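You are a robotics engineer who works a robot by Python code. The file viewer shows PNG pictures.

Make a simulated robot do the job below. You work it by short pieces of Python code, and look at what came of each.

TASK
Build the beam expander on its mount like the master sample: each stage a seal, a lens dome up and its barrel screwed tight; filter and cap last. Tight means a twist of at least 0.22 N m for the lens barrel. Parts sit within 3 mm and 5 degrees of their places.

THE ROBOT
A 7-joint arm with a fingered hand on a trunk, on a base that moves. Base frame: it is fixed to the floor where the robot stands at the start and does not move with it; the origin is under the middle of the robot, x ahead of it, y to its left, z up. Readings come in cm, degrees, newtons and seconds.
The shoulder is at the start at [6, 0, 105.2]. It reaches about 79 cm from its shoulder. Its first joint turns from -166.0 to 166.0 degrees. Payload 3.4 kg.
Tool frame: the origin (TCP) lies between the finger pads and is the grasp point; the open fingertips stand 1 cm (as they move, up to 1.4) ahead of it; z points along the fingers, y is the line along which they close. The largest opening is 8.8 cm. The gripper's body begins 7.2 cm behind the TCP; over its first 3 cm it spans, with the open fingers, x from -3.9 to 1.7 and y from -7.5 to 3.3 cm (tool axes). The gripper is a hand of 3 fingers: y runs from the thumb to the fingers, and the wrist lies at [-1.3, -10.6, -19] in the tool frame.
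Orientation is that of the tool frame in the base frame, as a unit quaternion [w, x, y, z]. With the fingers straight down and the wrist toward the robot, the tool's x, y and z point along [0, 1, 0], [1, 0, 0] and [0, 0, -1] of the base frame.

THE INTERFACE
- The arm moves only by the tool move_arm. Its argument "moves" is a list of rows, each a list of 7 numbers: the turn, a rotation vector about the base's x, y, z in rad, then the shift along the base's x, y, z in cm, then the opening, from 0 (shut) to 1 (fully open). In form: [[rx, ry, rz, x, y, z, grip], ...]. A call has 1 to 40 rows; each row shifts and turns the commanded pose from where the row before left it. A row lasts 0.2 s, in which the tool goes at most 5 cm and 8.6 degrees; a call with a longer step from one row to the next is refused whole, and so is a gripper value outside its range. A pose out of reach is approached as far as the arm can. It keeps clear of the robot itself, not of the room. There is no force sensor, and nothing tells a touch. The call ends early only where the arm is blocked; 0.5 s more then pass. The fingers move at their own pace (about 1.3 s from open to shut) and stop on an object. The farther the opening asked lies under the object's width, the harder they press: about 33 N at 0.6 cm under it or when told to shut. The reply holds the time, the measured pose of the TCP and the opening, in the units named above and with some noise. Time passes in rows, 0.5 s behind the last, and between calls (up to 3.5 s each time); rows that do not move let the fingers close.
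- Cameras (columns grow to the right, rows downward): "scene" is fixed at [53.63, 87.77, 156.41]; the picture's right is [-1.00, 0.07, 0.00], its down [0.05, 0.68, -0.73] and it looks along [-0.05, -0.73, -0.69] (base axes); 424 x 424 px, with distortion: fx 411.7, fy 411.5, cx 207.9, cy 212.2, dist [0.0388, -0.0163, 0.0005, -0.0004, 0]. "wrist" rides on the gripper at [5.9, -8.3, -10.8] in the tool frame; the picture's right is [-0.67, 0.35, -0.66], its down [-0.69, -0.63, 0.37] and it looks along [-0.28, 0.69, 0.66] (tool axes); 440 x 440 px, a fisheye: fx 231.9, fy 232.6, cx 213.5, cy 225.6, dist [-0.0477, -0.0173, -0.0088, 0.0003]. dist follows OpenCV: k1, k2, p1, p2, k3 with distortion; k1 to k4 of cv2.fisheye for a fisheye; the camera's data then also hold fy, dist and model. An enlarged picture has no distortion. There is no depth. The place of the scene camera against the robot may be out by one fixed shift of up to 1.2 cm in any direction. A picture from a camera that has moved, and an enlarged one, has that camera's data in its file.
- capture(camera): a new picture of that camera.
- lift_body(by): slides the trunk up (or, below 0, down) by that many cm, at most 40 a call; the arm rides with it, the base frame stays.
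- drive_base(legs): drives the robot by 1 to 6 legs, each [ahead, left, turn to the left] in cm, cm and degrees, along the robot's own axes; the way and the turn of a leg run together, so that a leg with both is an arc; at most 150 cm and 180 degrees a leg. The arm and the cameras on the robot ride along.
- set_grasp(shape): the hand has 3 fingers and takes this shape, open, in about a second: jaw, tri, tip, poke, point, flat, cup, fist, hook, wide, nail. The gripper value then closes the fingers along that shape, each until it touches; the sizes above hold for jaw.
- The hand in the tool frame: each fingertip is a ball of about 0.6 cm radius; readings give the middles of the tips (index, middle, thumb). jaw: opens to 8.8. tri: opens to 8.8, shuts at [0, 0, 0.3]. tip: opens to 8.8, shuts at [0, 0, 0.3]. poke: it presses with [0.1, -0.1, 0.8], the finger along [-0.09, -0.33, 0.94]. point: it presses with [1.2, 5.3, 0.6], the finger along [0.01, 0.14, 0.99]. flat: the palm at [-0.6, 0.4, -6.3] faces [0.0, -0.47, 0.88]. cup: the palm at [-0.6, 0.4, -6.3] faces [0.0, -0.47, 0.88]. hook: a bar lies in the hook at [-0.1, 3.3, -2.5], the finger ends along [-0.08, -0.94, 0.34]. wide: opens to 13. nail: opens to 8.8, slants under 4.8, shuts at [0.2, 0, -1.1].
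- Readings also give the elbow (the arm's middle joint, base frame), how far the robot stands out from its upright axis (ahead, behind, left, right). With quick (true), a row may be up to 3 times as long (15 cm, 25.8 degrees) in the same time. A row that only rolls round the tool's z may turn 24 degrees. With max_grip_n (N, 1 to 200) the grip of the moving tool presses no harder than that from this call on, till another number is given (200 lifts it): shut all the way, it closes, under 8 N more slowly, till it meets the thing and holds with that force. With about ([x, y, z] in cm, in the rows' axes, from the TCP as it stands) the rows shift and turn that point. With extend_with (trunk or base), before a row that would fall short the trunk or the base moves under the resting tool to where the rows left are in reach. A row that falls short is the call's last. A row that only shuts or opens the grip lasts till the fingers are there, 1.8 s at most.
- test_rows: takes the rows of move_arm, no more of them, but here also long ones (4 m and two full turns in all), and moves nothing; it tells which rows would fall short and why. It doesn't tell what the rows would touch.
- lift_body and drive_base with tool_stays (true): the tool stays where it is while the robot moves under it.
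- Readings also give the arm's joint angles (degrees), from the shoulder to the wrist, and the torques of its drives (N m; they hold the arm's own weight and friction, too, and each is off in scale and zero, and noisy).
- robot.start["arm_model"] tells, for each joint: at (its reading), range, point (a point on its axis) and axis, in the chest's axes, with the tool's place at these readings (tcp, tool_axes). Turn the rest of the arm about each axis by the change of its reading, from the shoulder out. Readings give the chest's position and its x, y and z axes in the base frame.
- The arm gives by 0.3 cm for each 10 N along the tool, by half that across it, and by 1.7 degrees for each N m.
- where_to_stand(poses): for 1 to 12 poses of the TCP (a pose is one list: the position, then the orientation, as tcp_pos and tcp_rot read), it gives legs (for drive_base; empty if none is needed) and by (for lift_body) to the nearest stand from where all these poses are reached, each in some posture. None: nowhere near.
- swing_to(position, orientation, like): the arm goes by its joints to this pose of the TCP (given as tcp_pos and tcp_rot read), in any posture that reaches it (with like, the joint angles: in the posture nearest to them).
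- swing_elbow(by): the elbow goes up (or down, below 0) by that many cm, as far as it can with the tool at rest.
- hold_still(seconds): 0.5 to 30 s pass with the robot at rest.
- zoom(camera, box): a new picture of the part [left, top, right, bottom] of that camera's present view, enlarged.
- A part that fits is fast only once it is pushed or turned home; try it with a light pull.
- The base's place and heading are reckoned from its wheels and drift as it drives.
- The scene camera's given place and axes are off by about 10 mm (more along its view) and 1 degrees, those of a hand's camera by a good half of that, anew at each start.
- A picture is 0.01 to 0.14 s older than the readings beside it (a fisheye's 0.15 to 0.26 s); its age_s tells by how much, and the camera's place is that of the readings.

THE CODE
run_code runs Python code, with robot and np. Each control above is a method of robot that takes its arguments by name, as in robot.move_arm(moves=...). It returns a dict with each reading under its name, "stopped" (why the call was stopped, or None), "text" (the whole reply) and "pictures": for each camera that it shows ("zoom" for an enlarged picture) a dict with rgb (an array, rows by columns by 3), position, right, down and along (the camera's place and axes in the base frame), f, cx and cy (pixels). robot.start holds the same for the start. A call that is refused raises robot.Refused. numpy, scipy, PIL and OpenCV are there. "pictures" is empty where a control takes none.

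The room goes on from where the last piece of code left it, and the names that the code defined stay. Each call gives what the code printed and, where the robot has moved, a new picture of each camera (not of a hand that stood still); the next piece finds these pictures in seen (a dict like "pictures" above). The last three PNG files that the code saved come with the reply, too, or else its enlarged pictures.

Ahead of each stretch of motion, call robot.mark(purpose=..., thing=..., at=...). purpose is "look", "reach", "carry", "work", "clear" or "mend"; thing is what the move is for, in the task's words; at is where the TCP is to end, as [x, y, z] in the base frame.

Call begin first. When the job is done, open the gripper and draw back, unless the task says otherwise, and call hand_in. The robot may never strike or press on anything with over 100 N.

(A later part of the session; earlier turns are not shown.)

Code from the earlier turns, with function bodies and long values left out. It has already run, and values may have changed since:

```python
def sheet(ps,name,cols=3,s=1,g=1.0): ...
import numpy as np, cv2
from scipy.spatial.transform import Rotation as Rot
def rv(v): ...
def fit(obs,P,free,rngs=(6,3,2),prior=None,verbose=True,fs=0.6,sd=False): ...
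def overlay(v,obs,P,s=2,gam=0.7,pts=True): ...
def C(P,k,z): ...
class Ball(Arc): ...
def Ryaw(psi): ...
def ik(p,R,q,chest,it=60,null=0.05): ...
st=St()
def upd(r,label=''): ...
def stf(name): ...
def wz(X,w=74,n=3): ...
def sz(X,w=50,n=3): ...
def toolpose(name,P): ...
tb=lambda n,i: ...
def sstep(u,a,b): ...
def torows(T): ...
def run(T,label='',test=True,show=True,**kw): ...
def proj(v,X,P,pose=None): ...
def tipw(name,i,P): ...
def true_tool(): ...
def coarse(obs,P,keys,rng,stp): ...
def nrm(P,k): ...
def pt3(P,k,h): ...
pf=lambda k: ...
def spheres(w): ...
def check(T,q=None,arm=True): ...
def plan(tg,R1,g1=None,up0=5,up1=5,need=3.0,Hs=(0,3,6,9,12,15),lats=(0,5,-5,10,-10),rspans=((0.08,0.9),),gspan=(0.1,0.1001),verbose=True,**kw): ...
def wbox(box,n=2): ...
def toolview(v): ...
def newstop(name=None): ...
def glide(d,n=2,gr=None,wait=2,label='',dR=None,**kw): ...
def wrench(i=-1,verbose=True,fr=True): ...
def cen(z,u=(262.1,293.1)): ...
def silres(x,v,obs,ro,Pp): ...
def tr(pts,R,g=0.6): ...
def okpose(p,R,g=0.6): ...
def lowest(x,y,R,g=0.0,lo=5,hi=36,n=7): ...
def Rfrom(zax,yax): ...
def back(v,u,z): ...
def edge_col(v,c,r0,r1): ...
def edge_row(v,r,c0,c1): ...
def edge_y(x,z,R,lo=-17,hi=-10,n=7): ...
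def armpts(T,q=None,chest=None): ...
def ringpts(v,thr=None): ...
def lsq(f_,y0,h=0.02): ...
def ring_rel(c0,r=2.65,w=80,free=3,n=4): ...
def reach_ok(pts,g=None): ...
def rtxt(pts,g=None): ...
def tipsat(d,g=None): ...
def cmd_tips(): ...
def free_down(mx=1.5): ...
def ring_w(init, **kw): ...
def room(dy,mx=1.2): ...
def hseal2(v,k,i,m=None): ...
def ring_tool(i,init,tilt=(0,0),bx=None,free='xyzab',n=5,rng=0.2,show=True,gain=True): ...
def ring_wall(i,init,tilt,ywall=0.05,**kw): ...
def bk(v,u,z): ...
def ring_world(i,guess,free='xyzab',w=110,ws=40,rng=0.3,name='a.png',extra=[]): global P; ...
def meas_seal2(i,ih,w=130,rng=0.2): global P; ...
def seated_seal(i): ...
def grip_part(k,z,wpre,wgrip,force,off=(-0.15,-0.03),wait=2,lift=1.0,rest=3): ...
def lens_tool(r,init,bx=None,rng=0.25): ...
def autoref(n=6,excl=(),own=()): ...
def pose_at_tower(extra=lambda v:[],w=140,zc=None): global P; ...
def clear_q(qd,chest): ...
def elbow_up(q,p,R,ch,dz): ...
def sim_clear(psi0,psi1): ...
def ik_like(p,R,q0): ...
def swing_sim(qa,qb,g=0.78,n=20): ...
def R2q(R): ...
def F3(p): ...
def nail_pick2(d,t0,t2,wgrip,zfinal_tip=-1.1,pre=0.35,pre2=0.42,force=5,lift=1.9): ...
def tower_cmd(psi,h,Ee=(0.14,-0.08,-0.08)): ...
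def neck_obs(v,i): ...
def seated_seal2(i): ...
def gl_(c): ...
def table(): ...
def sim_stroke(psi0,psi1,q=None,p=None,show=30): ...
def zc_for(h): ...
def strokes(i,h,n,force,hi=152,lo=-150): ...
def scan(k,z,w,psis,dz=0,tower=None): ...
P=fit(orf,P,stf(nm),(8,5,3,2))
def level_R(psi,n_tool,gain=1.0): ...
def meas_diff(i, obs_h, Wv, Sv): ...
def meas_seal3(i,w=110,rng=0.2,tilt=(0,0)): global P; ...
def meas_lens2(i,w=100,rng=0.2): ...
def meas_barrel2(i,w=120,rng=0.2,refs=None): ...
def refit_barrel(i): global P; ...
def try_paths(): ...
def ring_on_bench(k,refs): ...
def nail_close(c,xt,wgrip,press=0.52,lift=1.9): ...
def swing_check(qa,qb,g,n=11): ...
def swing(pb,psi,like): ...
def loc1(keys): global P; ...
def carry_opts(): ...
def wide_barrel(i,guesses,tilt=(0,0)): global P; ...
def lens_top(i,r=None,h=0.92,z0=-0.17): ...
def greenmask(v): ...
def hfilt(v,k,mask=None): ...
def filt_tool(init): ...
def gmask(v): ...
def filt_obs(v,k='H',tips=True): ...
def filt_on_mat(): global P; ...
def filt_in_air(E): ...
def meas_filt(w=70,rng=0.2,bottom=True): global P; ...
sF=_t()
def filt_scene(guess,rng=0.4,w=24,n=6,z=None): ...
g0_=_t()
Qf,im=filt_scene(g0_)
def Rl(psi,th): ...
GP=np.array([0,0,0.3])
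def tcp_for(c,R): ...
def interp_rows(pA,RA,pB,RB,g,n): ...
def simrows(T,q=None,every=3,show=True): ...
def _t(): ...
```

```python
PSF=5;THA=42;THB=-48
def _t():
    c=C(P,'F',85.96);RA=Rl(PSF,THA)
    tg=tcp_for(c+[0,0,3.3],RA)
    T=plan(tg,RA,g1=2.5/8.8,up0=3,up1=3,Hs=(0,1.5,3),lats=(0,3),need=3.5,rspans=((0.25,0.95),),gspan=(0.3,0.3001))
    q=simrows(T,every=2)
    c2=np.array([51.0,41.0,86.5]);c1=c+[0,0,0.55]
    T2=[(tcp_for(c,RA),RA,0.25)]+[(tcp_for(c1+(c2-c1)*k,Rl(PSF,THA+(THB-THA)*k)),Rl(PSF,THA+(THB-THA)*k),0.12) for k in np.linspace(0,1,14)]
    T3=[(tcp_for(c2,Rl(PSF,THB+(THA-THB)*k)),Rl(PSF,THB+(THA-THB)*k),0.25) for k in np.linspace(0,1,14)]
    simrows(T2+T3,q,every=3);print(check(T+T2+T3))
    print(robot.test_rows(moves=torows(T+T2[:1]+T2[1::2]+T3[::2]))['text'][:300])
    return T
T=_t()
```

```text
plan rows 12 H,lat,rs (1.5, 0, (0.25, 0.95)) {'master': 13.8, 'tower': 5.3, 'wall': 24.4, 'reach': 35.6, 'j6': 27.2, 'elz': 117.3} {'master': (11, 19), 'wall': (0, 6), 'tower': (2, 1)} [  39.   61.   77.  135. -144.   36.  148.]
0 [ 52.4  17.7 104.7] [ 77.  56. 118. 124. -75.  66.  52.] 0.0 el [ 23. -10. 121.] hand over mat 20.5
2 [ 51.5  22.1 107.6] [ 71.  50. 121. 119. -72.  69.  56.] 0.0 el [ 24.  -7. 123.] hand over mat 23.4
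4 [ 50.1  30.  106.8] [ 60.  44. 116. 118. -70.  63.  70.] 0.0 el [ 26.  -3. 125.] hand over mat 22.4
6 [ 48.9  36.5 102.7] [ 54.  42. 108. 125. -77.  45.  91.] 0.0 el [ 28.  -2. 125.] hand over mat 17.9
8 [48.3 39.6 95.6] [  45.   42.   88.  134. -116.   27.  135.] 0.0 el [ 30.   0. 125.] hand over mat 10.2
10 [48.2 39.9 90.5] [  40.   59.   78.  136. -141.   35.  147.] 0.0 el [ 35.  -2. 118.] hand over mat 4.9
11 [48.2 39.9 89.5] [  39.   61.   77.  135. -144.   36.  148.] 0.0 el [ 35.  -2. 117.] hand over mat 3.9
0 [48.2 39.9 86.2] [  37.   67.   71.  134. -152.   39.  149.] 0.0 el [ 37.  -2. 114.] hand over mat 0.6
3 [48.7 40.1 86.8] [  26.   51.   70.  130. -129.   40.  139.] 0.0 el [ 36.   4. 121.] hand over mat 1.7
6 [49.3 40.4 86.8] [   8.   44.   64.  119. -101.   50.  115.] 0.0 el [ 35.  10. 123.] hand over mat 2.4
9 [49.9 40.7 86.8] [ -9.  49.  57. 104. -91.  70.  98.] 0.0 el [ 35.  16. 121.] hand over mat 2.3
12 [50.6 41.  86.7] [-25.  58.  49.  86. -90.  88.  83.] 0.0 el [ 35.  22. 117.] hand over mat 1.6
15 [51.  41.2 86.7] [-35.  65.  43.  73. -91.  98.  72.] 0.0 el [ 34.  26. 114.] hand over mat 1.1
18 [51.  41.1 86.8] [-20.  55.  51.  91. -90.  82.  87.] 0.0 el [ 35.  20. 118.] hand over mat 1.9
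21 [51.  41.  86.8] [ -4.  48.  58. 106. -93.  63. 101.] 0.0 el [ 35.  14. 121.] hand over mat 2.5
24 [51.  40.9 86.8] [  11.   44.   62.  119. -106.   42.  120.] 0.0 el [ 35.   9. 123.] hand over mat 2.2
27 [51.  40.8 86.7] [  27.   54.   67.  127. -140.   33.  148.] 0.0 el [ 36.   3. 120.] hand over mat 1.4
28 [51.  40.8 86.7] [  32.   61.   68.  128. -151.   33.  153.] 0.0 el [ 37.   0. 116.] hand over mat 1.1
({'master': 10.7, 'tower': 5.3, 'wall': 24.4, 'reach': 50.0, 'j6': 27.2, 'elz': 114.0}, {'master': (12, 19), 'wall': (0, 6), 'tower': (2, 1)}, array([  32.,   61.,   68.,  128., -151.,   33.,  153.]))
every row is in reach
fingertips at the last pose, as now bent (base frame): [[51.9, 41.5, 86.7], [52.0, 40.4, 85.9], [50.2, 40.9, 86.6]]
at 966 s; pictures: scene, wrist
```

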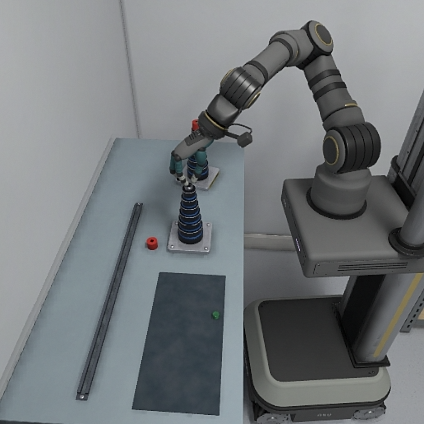

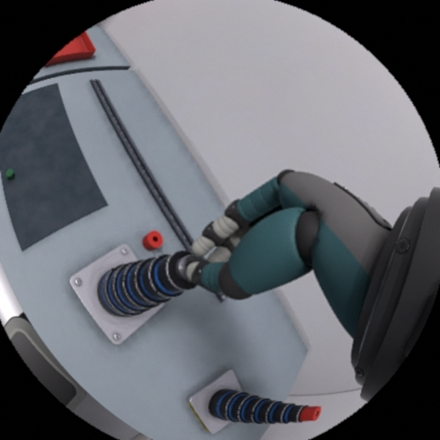

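```python
RA=Rl(PSF,THA);cF=C(P,'F',85.96)
robot.mark(purpose='mend',thing='filter',at=F3(tcp_for(cF+[0,0,1.3],RA)))
r=run(T,'hover F lean',max_grip_n=20);st.psi=PSF
r=robot.set_grasp(shape='tip');upd(r,'tip');st.g=1.0;print(r['time'],st.w,st.tips.tolist())
tg=tcp_for(cF+[-0.1,0,1.3],RA);p=st.cp.copy()
run([(p+(tg-p)*k,RA,2.3/8.8) for k in (0.25,0.7,1,1,1,1,1,1)],'low hover',test=False,max_grip_n=20)
def filt_rel(axis=None,guess=None,w=60,scene=True,rng=0.32,ws=28):
    # filter standing at P[F]; the hand's place from it
    nm=newstop();Q=dict(P);Q.update(Hx=P['Fx'],Hy=P['Fy'],Hz=P['zt']+P['hm'],Ha=0,Hb=0)
    Wv=wz(pt3(Q,'H',0.5),w,4);ow=filt_obs(Wv);ks=stf(nm)[:3]
    Q=coarse(ow,Q,ks,rng,0.08);Q=fit(ow,Q,ks,(10,8,5,3,2),sd=True);pT,RT=toolpose(nm,Q)
    print('tool',pT.round(3),'true-cmd',(pT-st.cp).round(3),'filter mid in tool',(RT.T@(pt3(Q,'H',0.465)-pT)).round(3),[round(x,3) for x in Q['_sd'].values()])
    for i in (0,2): print(' tip',i,(tipw(nm,i,Q)-pt3(Q,'H',0)).round(3))
    Sv=sz(pt3(Q,'H',1.2),ws,4)
    ims=[overlay(Wv,ow,Q,2),overlay(Sv,hfilt(Sv,'H'),Q,2)]
    for v,im in zip((Wv,Sv),ims):
        pass
    sheet(ims,'a.png',2);filt_rel.v=(Wv,Sv);return Q,pT,RT
Qr,pT,RT=filt_rel()
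```

```text
hover F lean t 968.9 tcp [48.39 39.98 89.3 ] err [ 0.15  0.07 -0.18] rot err [-0.1  -0.07 -0.07] w 2.42 tips [[0.5, 1.88, 0.44], [-0.86, 1.73, 0.3], [-0.03, -1.84, 0.24]] q [39.7, 62.0, 77.2, 135.2, -143.2, 36.7, 145.5] tq [0.48, -4.68, 2.75, -1.53, -0.41, -0.01, -0.08]
969.8 7.94 [[-0.02, 4.56, 0.36], [-0.84, -0.33, -3.48], [-0.01, -4.85, 0.23]]
low hover t 972.0 tcp [48.09 39.83 87.44] err [-0.05 -0.08 -0.04] rot err [-0.1  -0.07 -0.07] w 2.07 tips [[0.03, 1.6, 0.29], [-0.8, -0.25, -3.78], [0.02, -1.84, 0.26]] q [39.1, 69.1, 74.9, 135.0, -147.4, 40.3, 142.9] tq [0.43, -4.65, 3.0, -0.92, -0.52, -0.04, -0.03]
n 32 med|r| 0.15 out 0%
tool [48.38  40.12  87.235] true-cmd [ 0.239  0.214 -0.248] filter mid in tool [-0.973 -0.159  1.085] [0.074, 0.036, 0.109]
 tip 0 [1.717 0.385 1.753]
 tip 2 [-1.639  0.039  1.766]
at 972 s; pictures: scene, wrist, a.png
```

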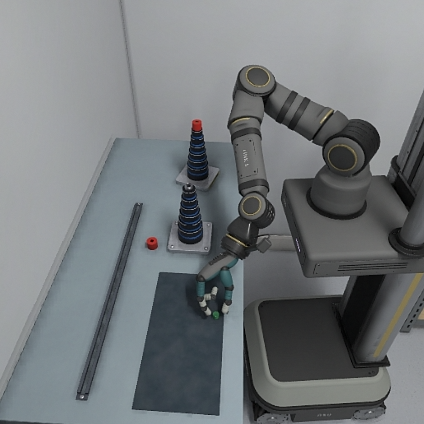

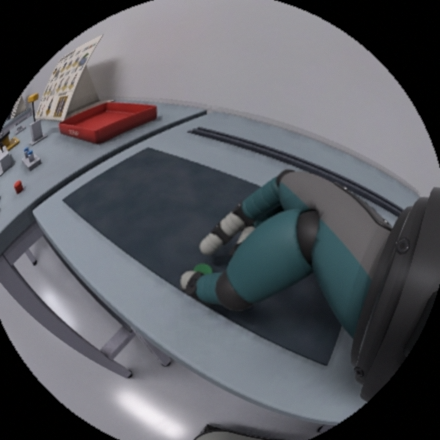

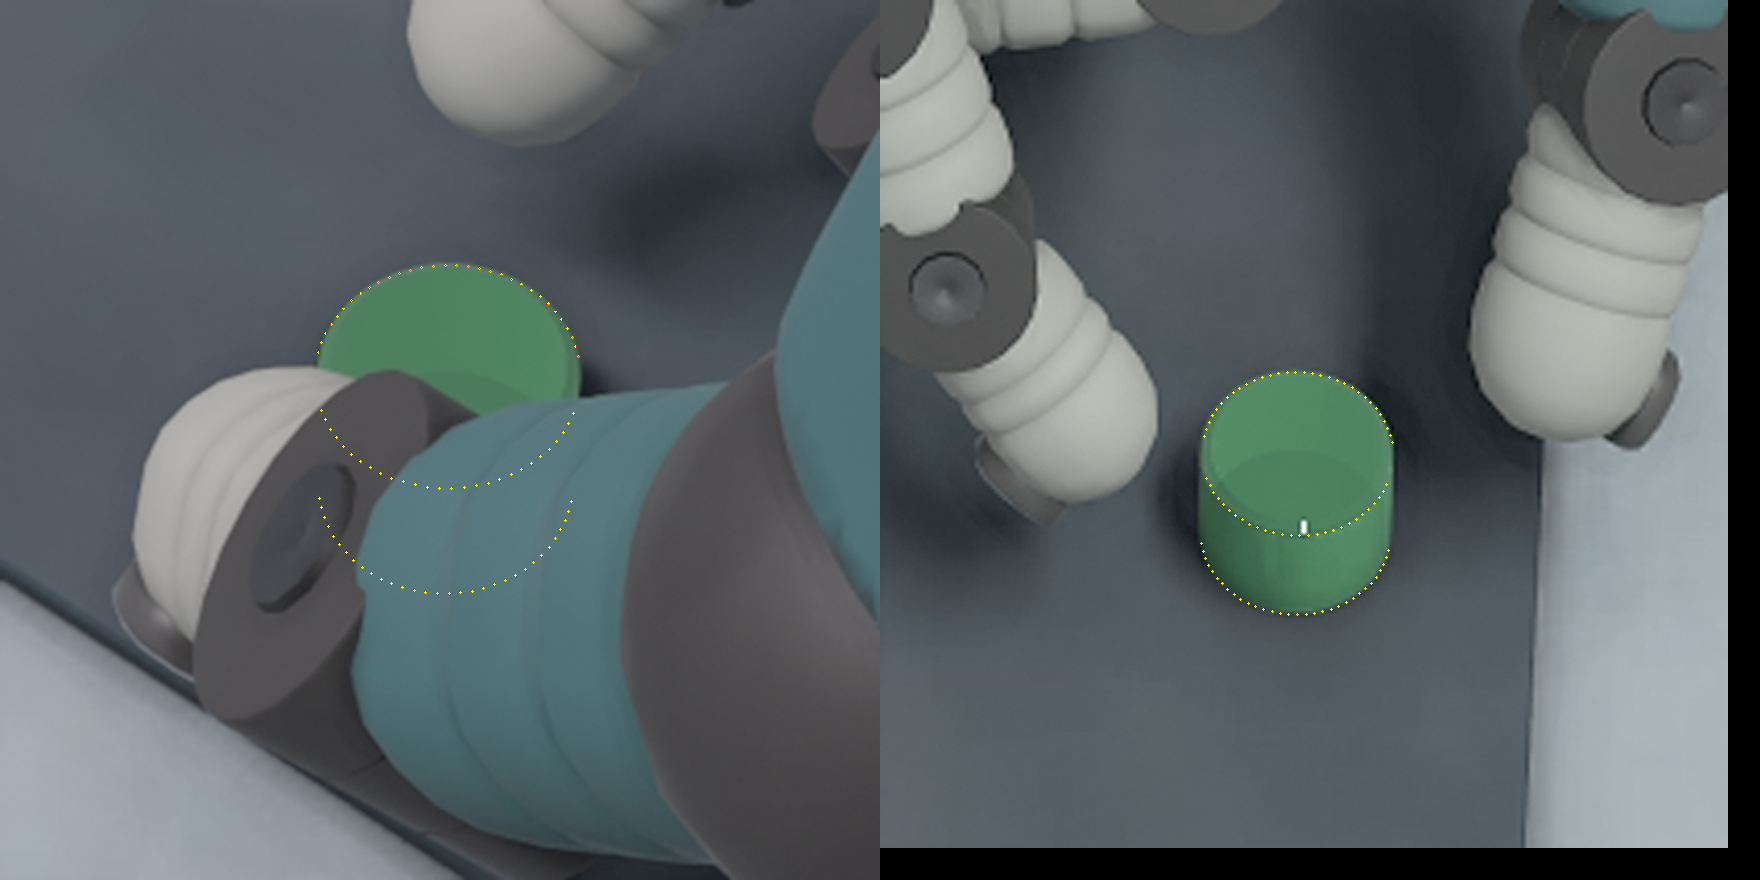

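```python
def pinch_look(Q0,objobs,wobj=True):
    # joint fit: hand translation and both tips; object pose is given in Q0
    nm=newstop();Q=dict(Q0);c=pt3(Q,'H',0.465)
    Wv=wz(c*0.4+0.3*(tipw(nm,0,Q)+tipw(nm,2,Q)),90,4);Sv=sz(c*0.4+0.3*(tipw(nm,0,Q)+tipw(nm,2,Q)),30,5)
    ow=objobs(Wv);ks=stf(nm)[:3]
    for j in range(3): Q[ks[j]]=Q.get(ks[j],0)
    sb=[Ball(Sv,tb(nm,0),-50,110,-1,'w',thr=.5),Ball(Sv,tb(nm,2),75,220,-1,'w',thr=.5)]
    wb=[Ball(Wv,tb(nm,0),70,220,-1,'w',thr=.5),Ball(Wv,tb(nm,2),200,300,-1,'w',thr=.5)]
    k0=[nm+'_k0_%d'%j for j in range(3)];k2=[nm+'_k2_%d'%j for j in range(3)]
    Q=coarse(wb[:1],Q,k0[:2],0.2,0.04);Q=coarse(wb[1:],Q,k2[:2],0.2,0.04)
    Q=coarse(ow+sb,Q,ks,0.36,0.06)
    Q=fit(ow+sb+wb,Q,ks+k0+k2,(10,6,4,3),{k:(0,0.1) for k in k0+k2},sd=True)
    pT,RT=toolpose(nm,Q);t0,t2=tipw(nm,0,Q),tipw(nm,2,Q)
    print('true-cmd',(pT-st.cp).round(3),'sd',[round(Q['_sd'][k],3) for k in ks],'tips in tool',(RT.T@(t0-pT)).round(2),(RT.T@(t2-pT)).round(2))
    print('tips from object middle',(t0-c).round(3),(t2-c).round(3),'mid',((t0+t2)/2-c).round(3),'height over mat',(t0[2]-85.312).round(2),(t2[2]-85.312).round(2))
    sheet([overlay(v,ow+sb+wb+objobs(Sv),Q,2) for v in (Wv,Sv)],'a.png',2)
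    return Q,t0,t2,c
def standing(): 
    Q=dict(P);Q.update(Hx=P['Fx'],Hy=P['Fy'],Hz=P['zt']+P['hm'],Ha=0,Hb=0);return Q
Qp,t0,t2,cc=pinch_look(standing(),filt_obs)
```

```text
n 102 med|r| 0.36 out 19%
true-cmd [ 0.256  0.08  -0.082] sd [0.033, 0.018, 0.051] tips in tool [0.03 1.38 0.32] [ 0.05 -1.64  0.22]
tips from object middle [1.533 0.232 1.406] [-1.478 -0.071  1.489] mid [0.027 0.08  1.447] height over mat 1.87 1.95
at 972 s; pictures: a.png
```

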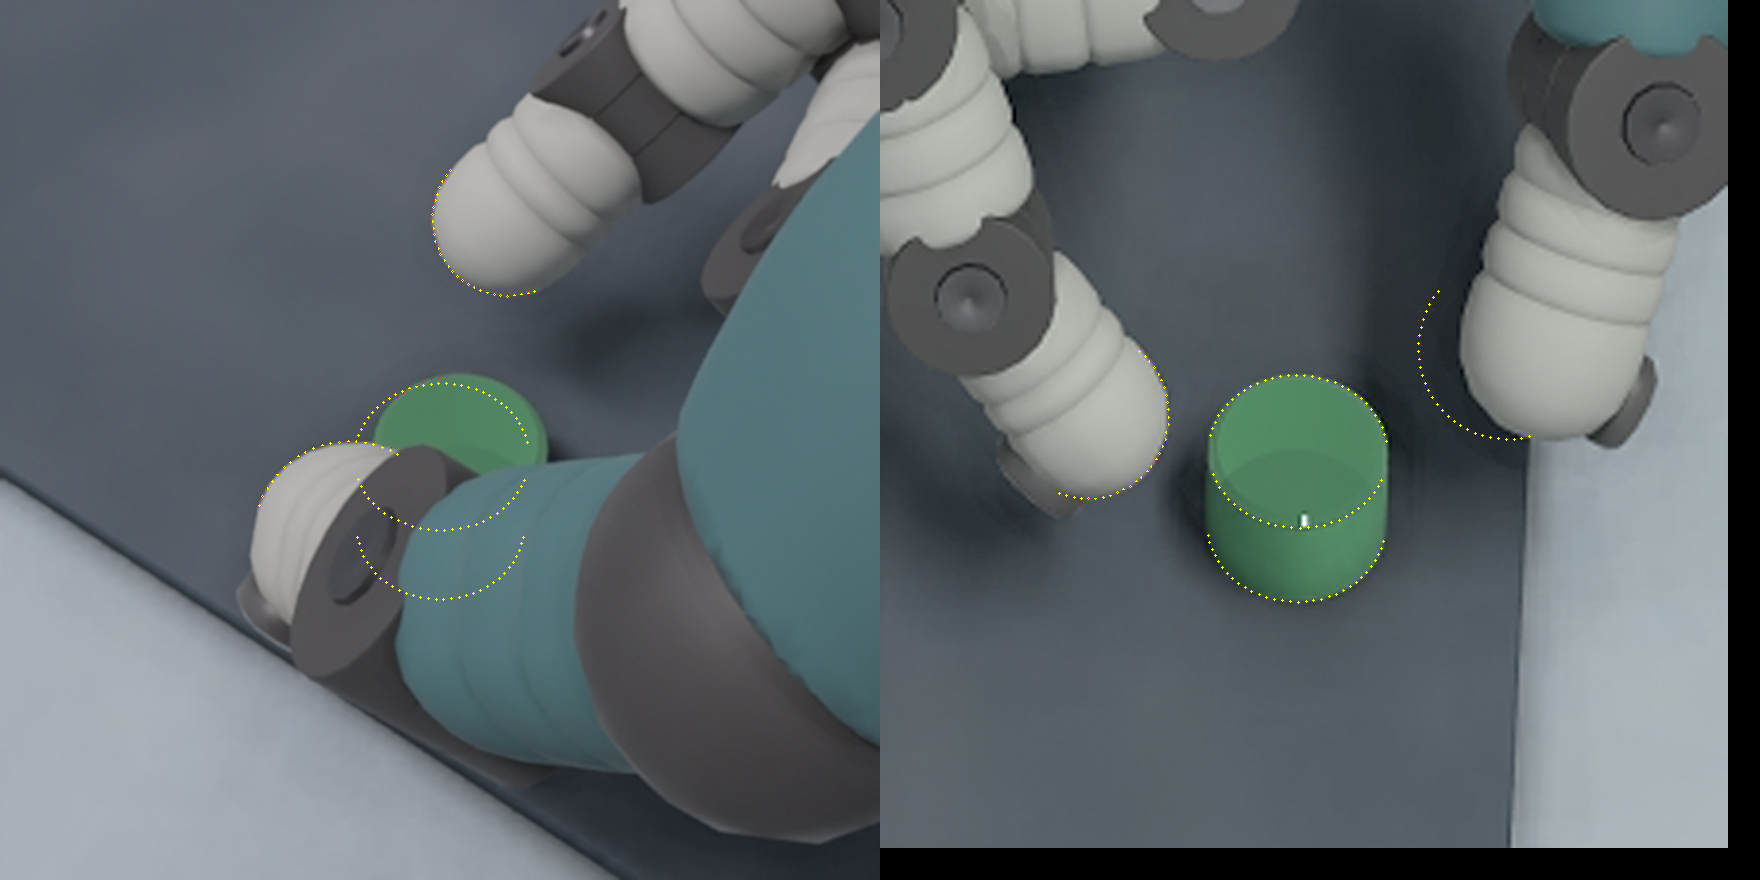

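```python
from scipy.optimize import least_squares as LSQ
def pinch_look(Q0,objobs,freeobj=(),wbx=90):
    nm=newstop();Q=dict(Q0);c=pt3(Q,'H',0.465);m=c*0.4+0.3*(tipw(nm,0,Q)+tipw(nm,2,Q))
    Wv=wz(m,wbx,4);Sv=sz(m,30,5)
    ow=objobs(Wv);os_=objobs(Sv);ks=stf(nm)[:3]
    k0=[nm+'_k0_%d'%j for j in range(3)];k2=[nm+'_k2_%d'%j for j in range(3)]
    for k in ks+k0+k2: Q[k]=Q.get(k,0)
    sb=[Ball(Sv,tb(nm,0),-50,100,-1,'w',thr=.5),Ball(Sv,tb(nm,2),85,220,-1,'w',thr=.5)]
    wb=[Ball(Wv,tb(nm,0),70,220,-1,'w',thr=.5),Ball(Wv,tb(nm,2),200,290,-1,'w',thr=.5)]
    groups=[([wb[0]],k0[:2]),([wb[1]],k2[:2]),([sb[0]],ks[:2]),([sb[1]],ks[:2]),(ow,['Hx','Hy'])]+([(os_,['Hx','Hy'])] if freeobj else [])
    al=[]
    for ob,kk in groups:
        Qg=coarse(ob,Q,kk,0.48,0.04);Qg=fit(ob,Qg,kk,(5,3),verbose=False)
        for o in ob: o.search(Qg,3)
        al+=ob
    keys=ks+k0+k2+list(freeobj);x0=np.array([Q[k] for k in keys])
    def res(x):
        Z=dict(Q);Z.update(zip(keys,x))
        return np.r_[np.concatenate([o.res(Z) for o in al])/1.0,x[3:9]/0.08]
    r=LSQ(res,x0,loss='soft_l1');Q.update(zip(keys,r.x));sd=np.sqrt(np.diag(np.linalg.inv(r.jac.T@r.jac)))
    pT,RT=toolpose(nm,Q);t0,t2=tipw(nm,0,Q),tipw(nm,2,Q);c=pt3(Q,'H',0.465)
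    print('med res',np.median(abs(r.fun)).round(2),'true-cmd',(pT-st.cp).round(3),'sd',sd[:3].round(3),'tips in tool',(RT.T@(t0-pT)).round(2),(RT.T@(t2-pT)).round(2))
    print('tips from object middle',(t0-c).round(3),(t2-c).round(3),'mid',((t0+t2)/2-c).round(3),'height over mat',(t0[2]-85.312).round(2),(t2[2]-85.312).round(2),'object middle',c.round(3))
    sheet([overlay(v,ow+sb+wb+os_,Q,2) for v in (Wv,Sv)],'a.png',2)
    return Q,t0,t2,c
Qp,t0,t2,cc=pinch_look(standing(),filt_obs)
```

```text
med res 1.6 true-cmd [-0.378 -0.13   0.727] sd [0.116 0.064 0.18 ] tips in tool [-0.35  2.01  1.04] [-0.23 -1.25  0.92]
tips from object middle [1.509 0.277 1.428] [-1.747  0.007  1.594] mid [-0.119  0.142  1.511] height over mat 1.89 2.06 object middle [48.224 40.106 85.777]
at 972 s; pictures: a.png
```

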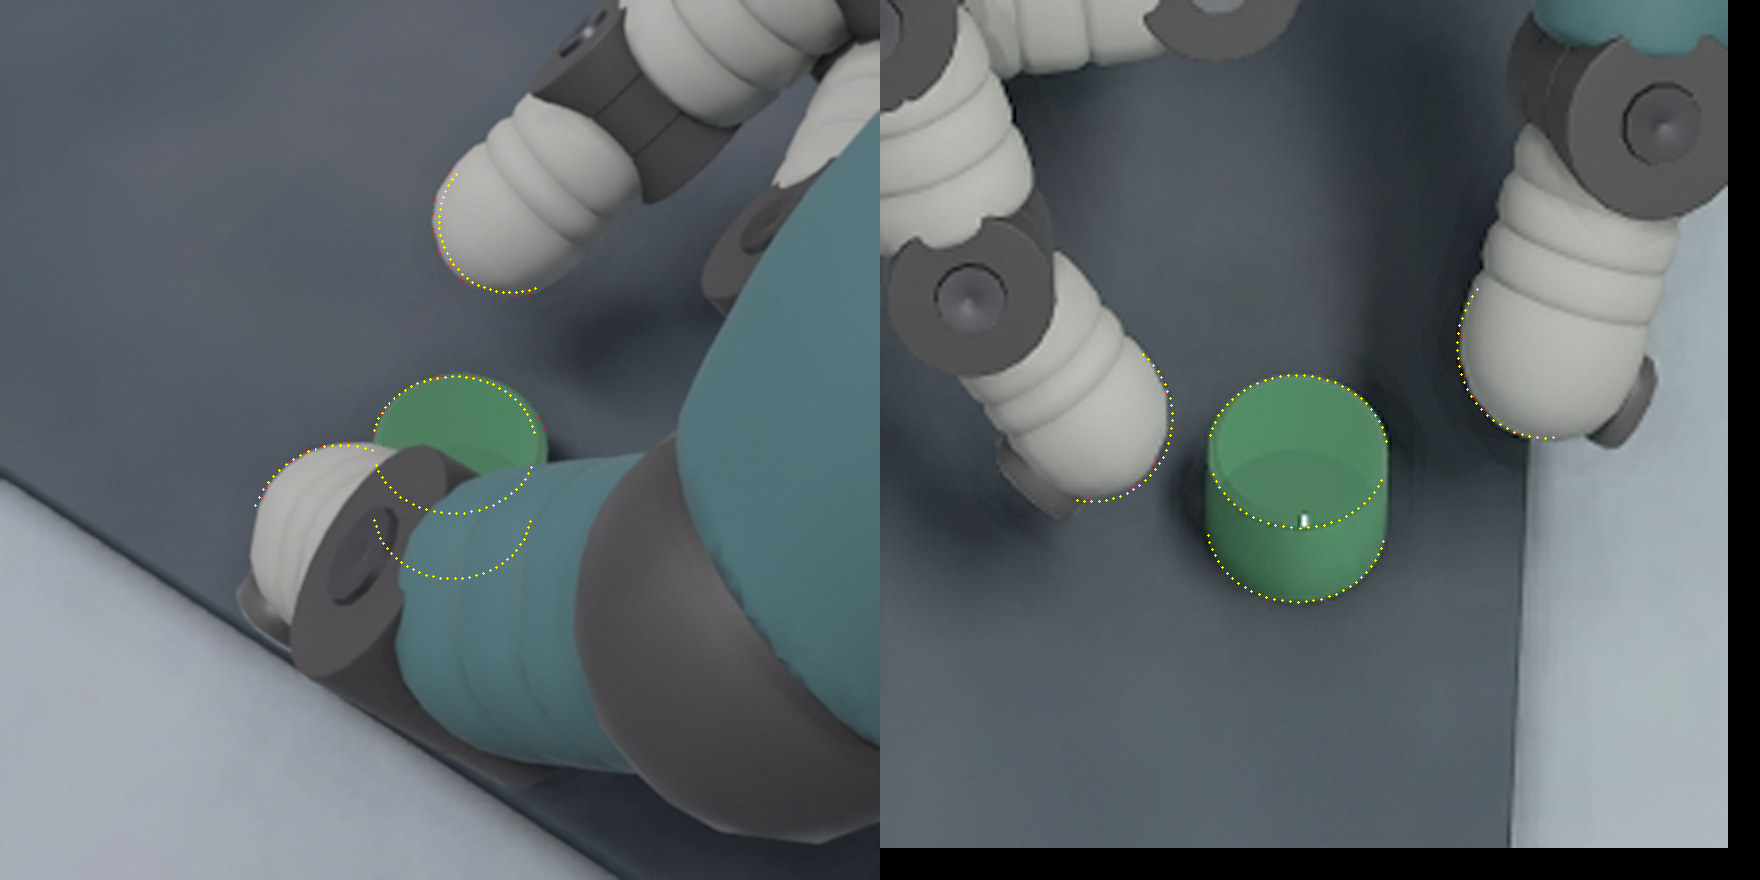

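```python
def pinch_look(Q0,objobs,freeobj=(),wbx=90,wtips=False,rng=0.48):
    nm=newstop();Q=dict(Q0);c=pt3(Q,'H',0.465);m=c*0.4+0.3*(tipw(nm,0,Q)+tipw(nm,2,Q))
    Wv=wz(m,wbx,4);Sv=sz(m,30,5)
    ow=objobs(Wv);os_=objobs(Sv);ks=stf(nm)[:3]
    k0=[nm+'_k0_%d'%j for j in range(3)];k2=[nm+'_k2_%d'%j for j in range(3)]
    for k in ks+k0+k2: Q[k]=Q.get(k,0)
    sb=[Ball(Sv,tb(nm,0),-50,100,-1,'w',thr=.5),Ball(Sv,tb(nm,2),85,220,-1,'w',thr=.5)]
    wb=[Ball(Wv,tb(nm,0),70,220,-1,'w',thr=.5),Ball(Wv,tb(nm,2),200,290,-1,'w',thr=.5)]
    groups=([([wb[0]],k0[:2]),([wb[1]],k2[:2])] if wtips else [])+[([sb[0]],ks[:2]),([sb[1]],ks[:2]),(ow,['Hx','Hy'])]+([(os_,['Hx','Hy'])] if freeobj else [])
    al=[]
    for ob,kk in groups:
        Qg=coarse(ob,Q,kk,rng,0.04);Qg=fit(ob,Qg,kk,(5,3),verbose=False)
        for o in ob: o.search(Qg,3)
        al+=ob
    keys=ks+k0+k2+list(freeobj);x0=np.array([Q[k] for k in keys])
    def res(x):
        Z=dict(Q);Z.update(zip(keys,x));e=np.concatenate([o.res(Z) for o in al])
        return np.r_[np.sign(e)*np.sqrt(2*(np.sqrt(1+e**2)-1))/2,x[3:9]/np.array([.04,.08,.04]*2)]
    r=LSQ(res,x0);Q.update(zip(keys,r.x));sd=np.sqrt(np.diag(np.linalg.inv(r.jac.T@r.jac)))
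    pT,RT=toolpose(nm,Q);t0,t2=tipw(nm,0,Q),tipw(nm,2,Q);c=pt3(Q,'H',0.465)
    print('med res',(2*np.median(abs(r.fun))).round(2),'true-cmd',(pT-st.cp).round(3),'sd',sd[:3].round(3),'tips in tool',(RT.T@(t0-pT)).round(2),(RT.T@(t2-pT)).round(2))
    print('tips from object middle',(t0-c).round(3),(t2-c).round(3),'mid',((t0+t2)/2-c).round(3),'height over mat',(t0[2]-85.312).round(2),(t2[2]-85.312).round(2),'object middle',c.round(3))
    sheet([overlay(v,ow+sb+wb+os_,Q,2) for v in (Wv,Sv)],'a.png',2)
    return Q,t0,t2,c
Qp,t0,t2,cc=pinch_look(standing(),filt_obs)
```

```text
med res 0.25 true-cmd [ 0.091  0.143 -0.022] sd [0.024 0.013 0.034] tips in tool [0.06 1.56 0.28] [ 0.03 -1.76  0.24]
tips from object middle [1.539 0.307 1.518] [-1.763 -0.025  1.523] mid [-0.112  0.141  1.521] height over mat 1.98 1.99 object middle [48.224 40.106 85.777]
at 972 s; pictures: a.png
```

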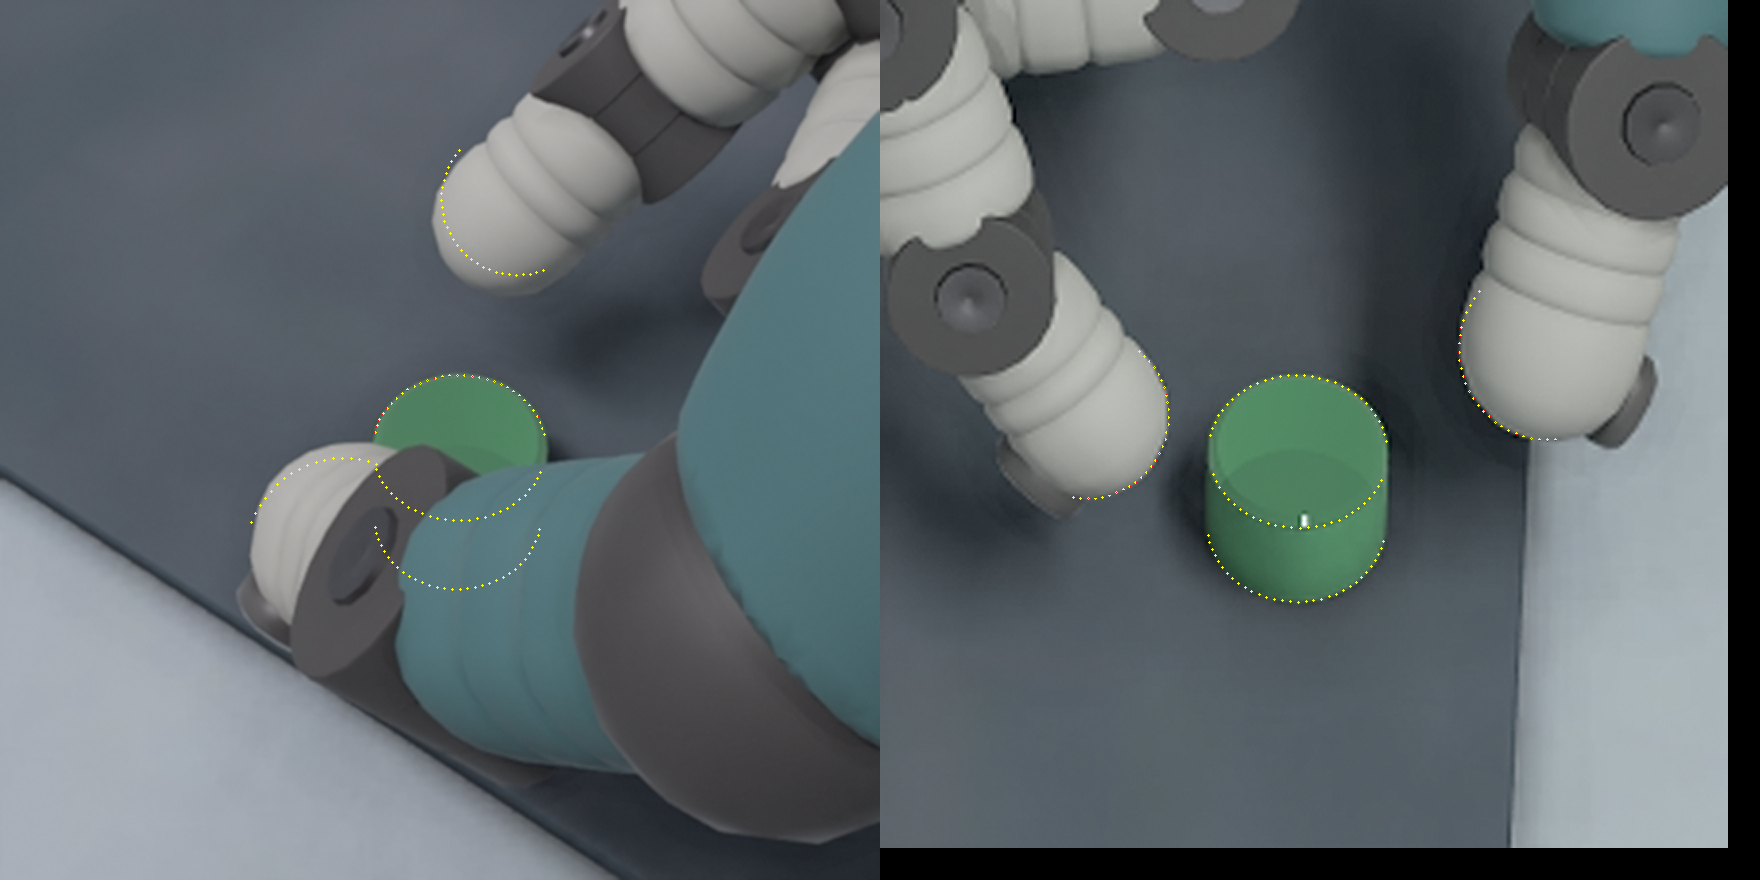

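```python
d=np.array([0.07,-0.13,-1.28])
robot.mark(purpose='mend',thing='filter',at=F3(st.cp+d))
glide(d,n=4,wait=3,label='beside filter')
Qp,t0,t2,cc=pinch_look(standing(),filt_obs,wtips=False);wrench()
```

```text
beside filter t 973.4 tcp [48.29 39.8  86.28] err [0.08 0.02 0.08] rot err [-0.05  0.04 -0.13] w 2.05 tips [[-0.09, 1.75, 0.35], [-0.8, -0.25, -3.78], [0.02, -1.84, 0.26]] q [38.9, 71.3, 73.1, 134.7, -150.2, 40.9, 143.1] tq [0.45, -4.81, 3.05, -0.53, -0.48, -0.03, -0.03]
med res 0.36 true-cmd [0.025 0.108 0.105] sd [0.021 0.011 0.031] tips in tool [-0.06  1.64  0.33] [ 0.04 -1.77  0.26]
tips from object middle [1.627 0.094 0.249] [-1.765 -0.172  0.356] mid [-0.069 -0.039  0.302] height over mat 0.71 0.82 object middle [48.224 40.106 85.777]
299 beside filter excess [ 0.1  -0.88  0.12  0.3   0.11 -0.13  0.14] F [-1.4 -1.5  1.5] M [ 0.049  0.078 -0.067] sd [0.59 1.09 0.77 0.07 0.07 0.09]
at 973 s; pictures: scene, wrist, a.png
```

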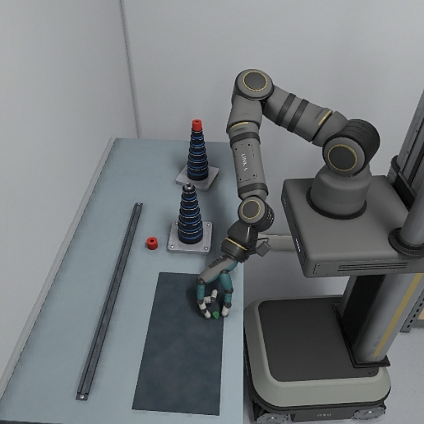

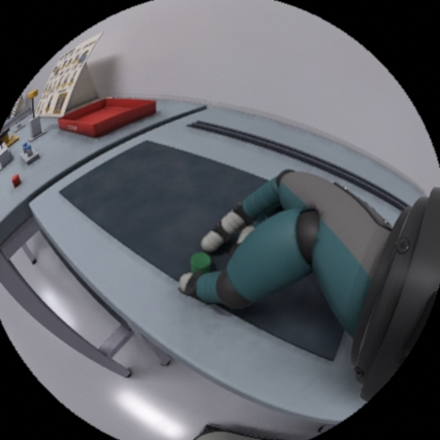

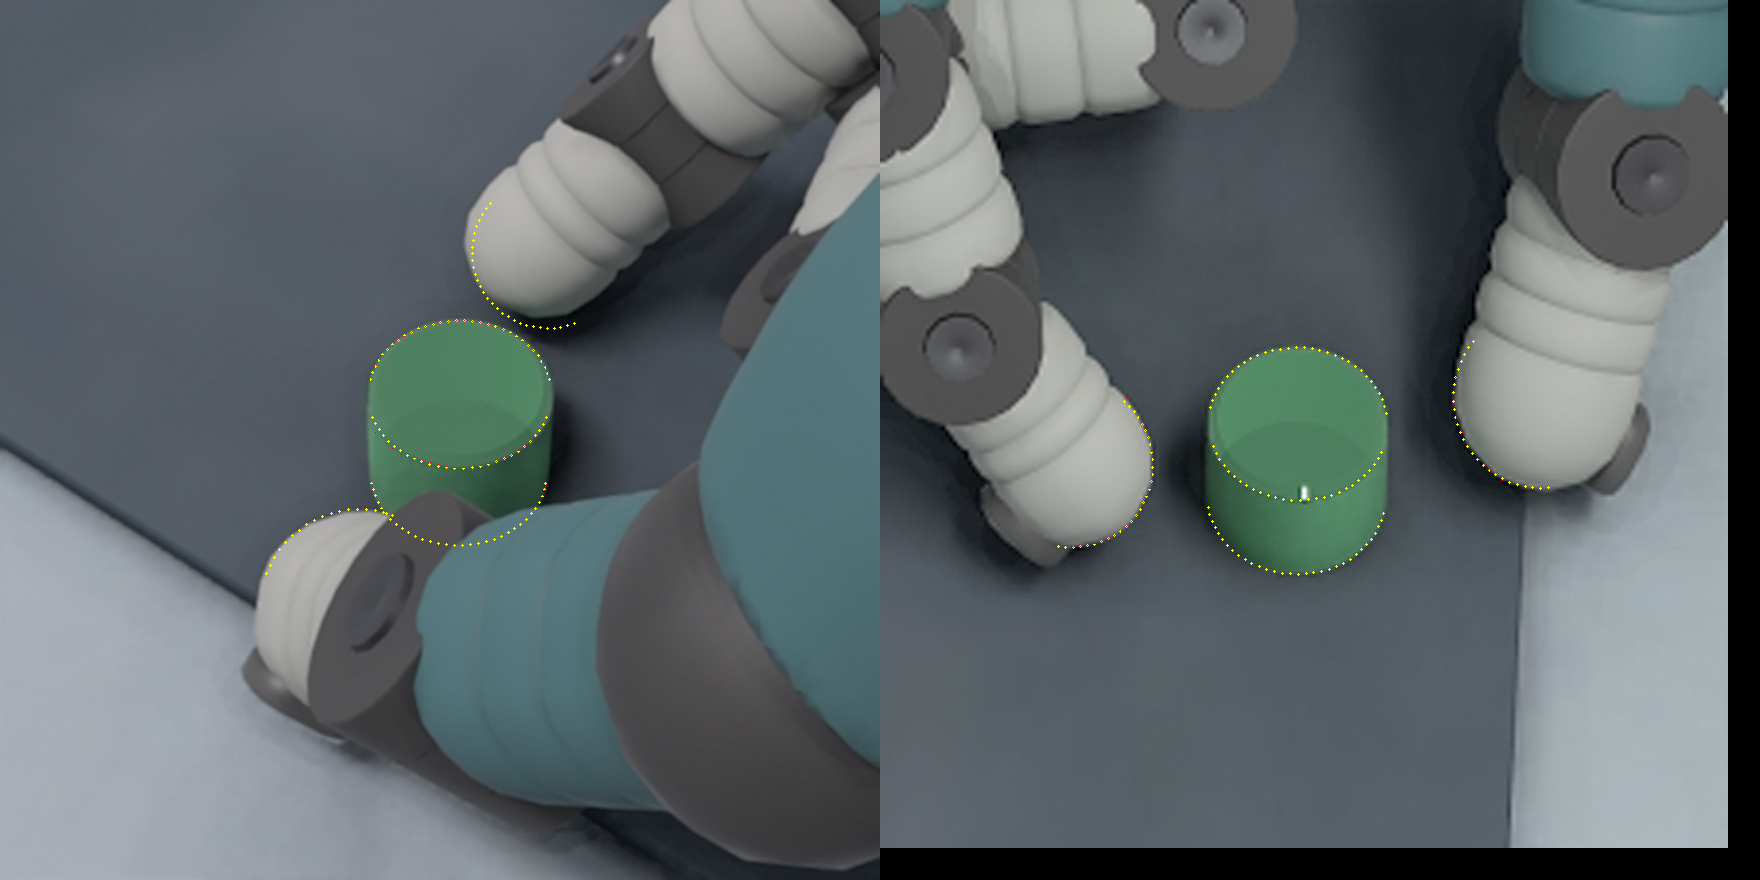

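```python
p=st.cp+np.array([0.03,0.03,-0.16]);gg=0.8/8.8
robot.mark(purpose='mend',thing='filter',at=F3(p+[0,0,0.6]))
T=[(p,st.cR,st.g)]*2+[(p,st.cR,gg)]*3+[(p+[0,0,0.65*k],st.cR,gg) for k in (0.2,0.6,0.9,1,1,1)]
run(T,'pinch F',test=False,max_grip_n=3.5)
def lifted(dz): 
    Q=standing();Q['Hz']+=dz;return Q
def pinch_held(Q0,E,objobs=None,rng=0.3):
    nm=newstop();Q=dict(Q0);pT,RT=toolpose(nm,Q)
    for j in range(3): Q[nm+'_t%d'%j]=Q.get(nm+'_t%d'%j,0)+(st.cp+np.array(E)-pT)[j]
    pT,RT=toolpose(nm,Q);c=pt3(Q,'H',0.465)
    Wv=wz(c,70,4);Sv=sz(c,26,4);objobs=objobs or filt_obs
    ow=objobs(Wv);os_=objobs(Sv)
    Q=coarse(ow+os_,Q,['Hx','Hy','Hz'],rng,0.05);Q=fit(ow+os_,Q,pf('H'),(8,5,3),sd=True)
    c=pt3(Q,'H',0.465);print('middle',c.round(3),'in tool',(RT.T@(c-pT)).round(3),'axis',nrm(Q,'H').round(3),'axis in tool',(RT.T@nrm(Q,'H')).round(3))
    sheet([overlay(v,ow+os_,Q,2) for v in (Wv,Sv)],'a.png',2);return Q
Qh=pinch_held(lifted(0.55),(0.03,0.11,0.0))
```

```text
pinch F t 976.2 tcp [48.25 39.7  86.73] err [ 0.01 -0.11  0.04] rot err [-0.1  -0.07 -0.07] w 1.35 tips [[-0.02, 1.03, 0.31], [-0.69, -0.33, -4.55], [-0.02, -1.09, 0.24]] q [39.0, 70.6, 73.8, 134.6, -149.0, 40.5, 142.7] tq [0.44, -4.52, 3.08, -0.64, -0.58, -0.05, -0.02]
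n 88 med|r| 0.30 out 12%
middle [48.374 39.99  86.313] in tool [-0.206  0.108  0.326] axis [0.041 0.014 0.999] axis in tool [ 0.674  0.043 -0.738]
at 976 s; pictures: scene, wrist, a.png
```

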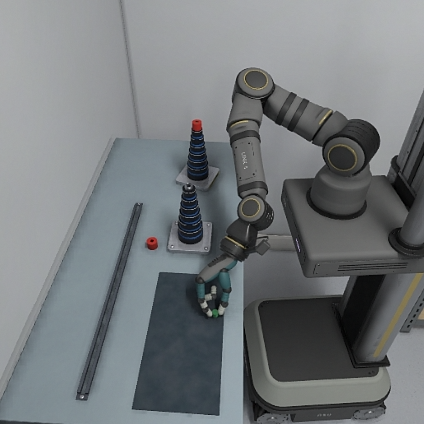

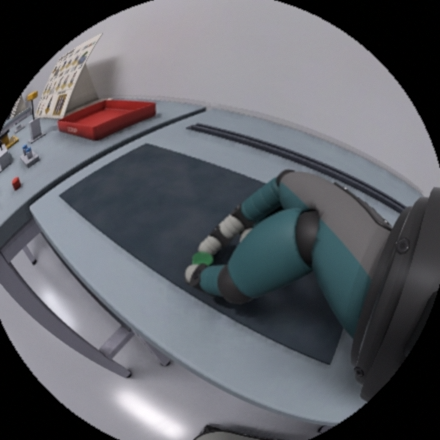

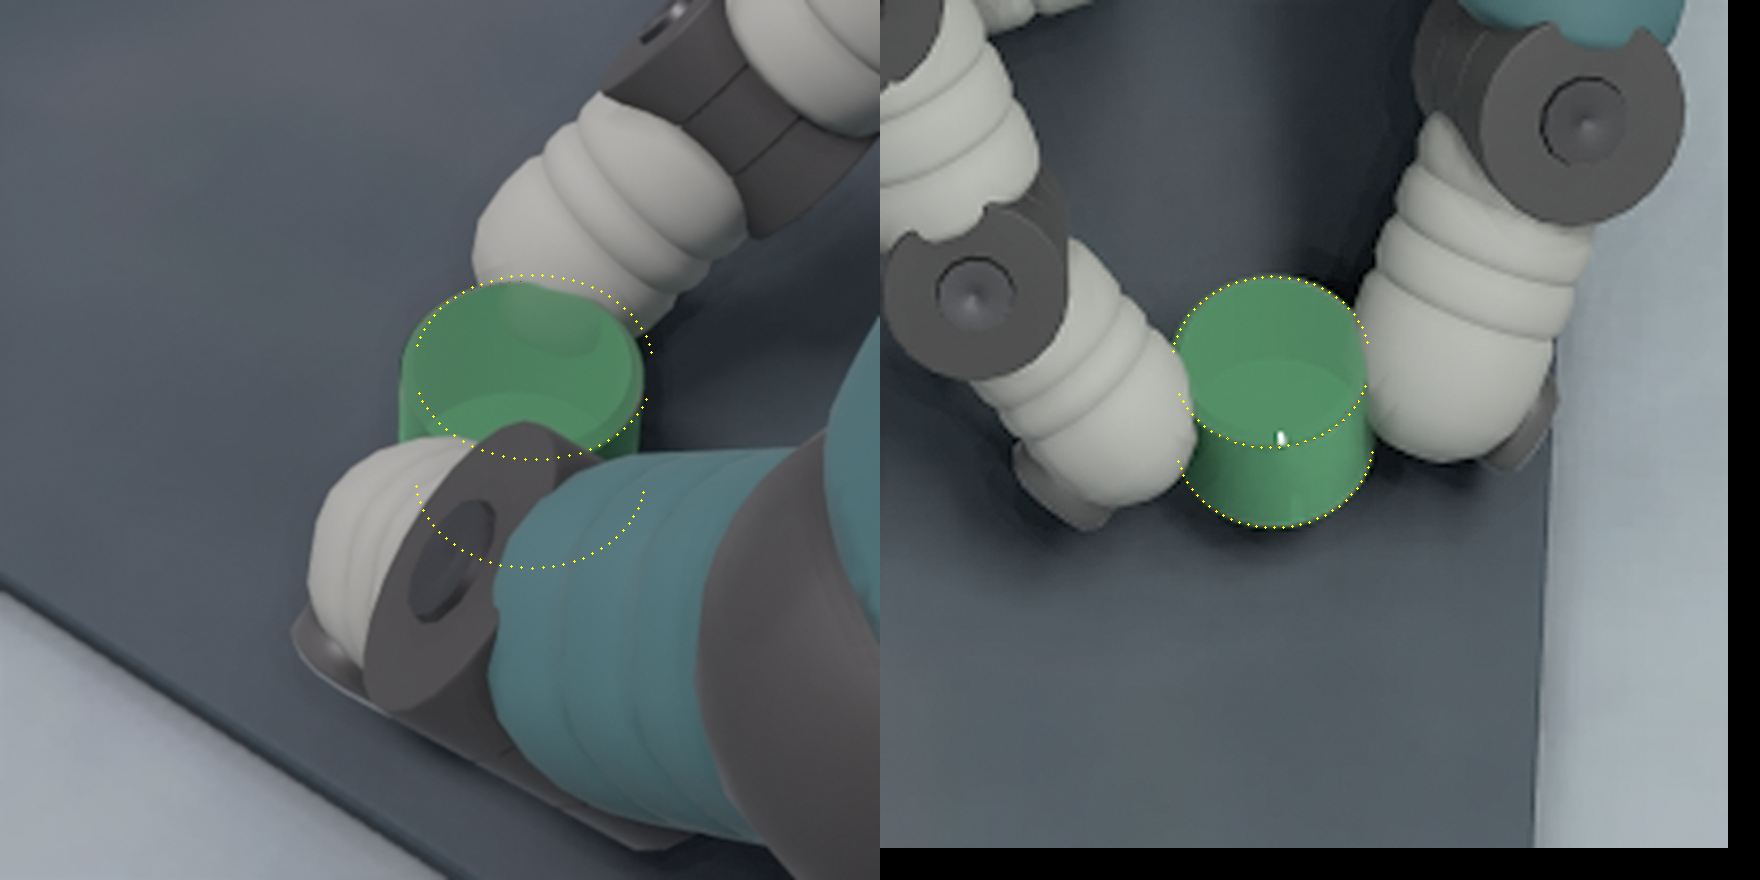

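```python
def leanT(th0,th1,c0,c1,g,n=14,bump=0.0):
    w=np.array([0.35,0.7]+[1]*(n-4)+[0.7,0.35]);ks=np.cumsum(w)/w.sum()
    return [(tcp_for(c0+(c1-c0)*float(sstep(k,0,1))+[0,0,bump*np.sin(np.pi*k)],Rl(PSF,th0+(th1-th0)*k)),Rl(PSF,th0+(th1-th0)*k),g) for k in ks]
c0=st.cp+st.cR@GP;c1=np.array([50.8,40.6,c0[2]]);print(c0)
T=leanT(THA,THB,c0,c1,st.g,bump=0.1)
robot.mark(purpose='mend',thing='filter',at=F3(T[-1][0]))
r=run(T+[T[-1]]*2,'quarter turn 1')
nm=newstop();pT,RT=true_tool();print(pT-st.cp)
def _t():
    v=wbox([165,225,245,305],3);s=sz(st.p,40,3)
    sheet([overlay(toolview(v),[],P,2),overlay(s,[],P,2)],'a.png',2)
_t()
```

```text
[48.224 40.006 86.47 ]
quarter turn 1 t 979.5 tcp [50.76 40.71 86.61] err [-0.02 -0.11 -0.06] rot err [-0.05  0.01 -0.39] w 1.35 tips [[-0.02, 1.03, 0.31], [-0.69, -0.33, -4.55], [-0.02, -1.09, 0.24]] q [-31.9, 65.1, 46.7, 75.6, -93.3, 99.5, 73.2] tq [0.43, -8.69, 1.6, -3.05, -0.62, 0.38, 0.06]
[ 0.009 -0.065  0.103]
at 980 s; pictures: scene, wrist, a.png
```

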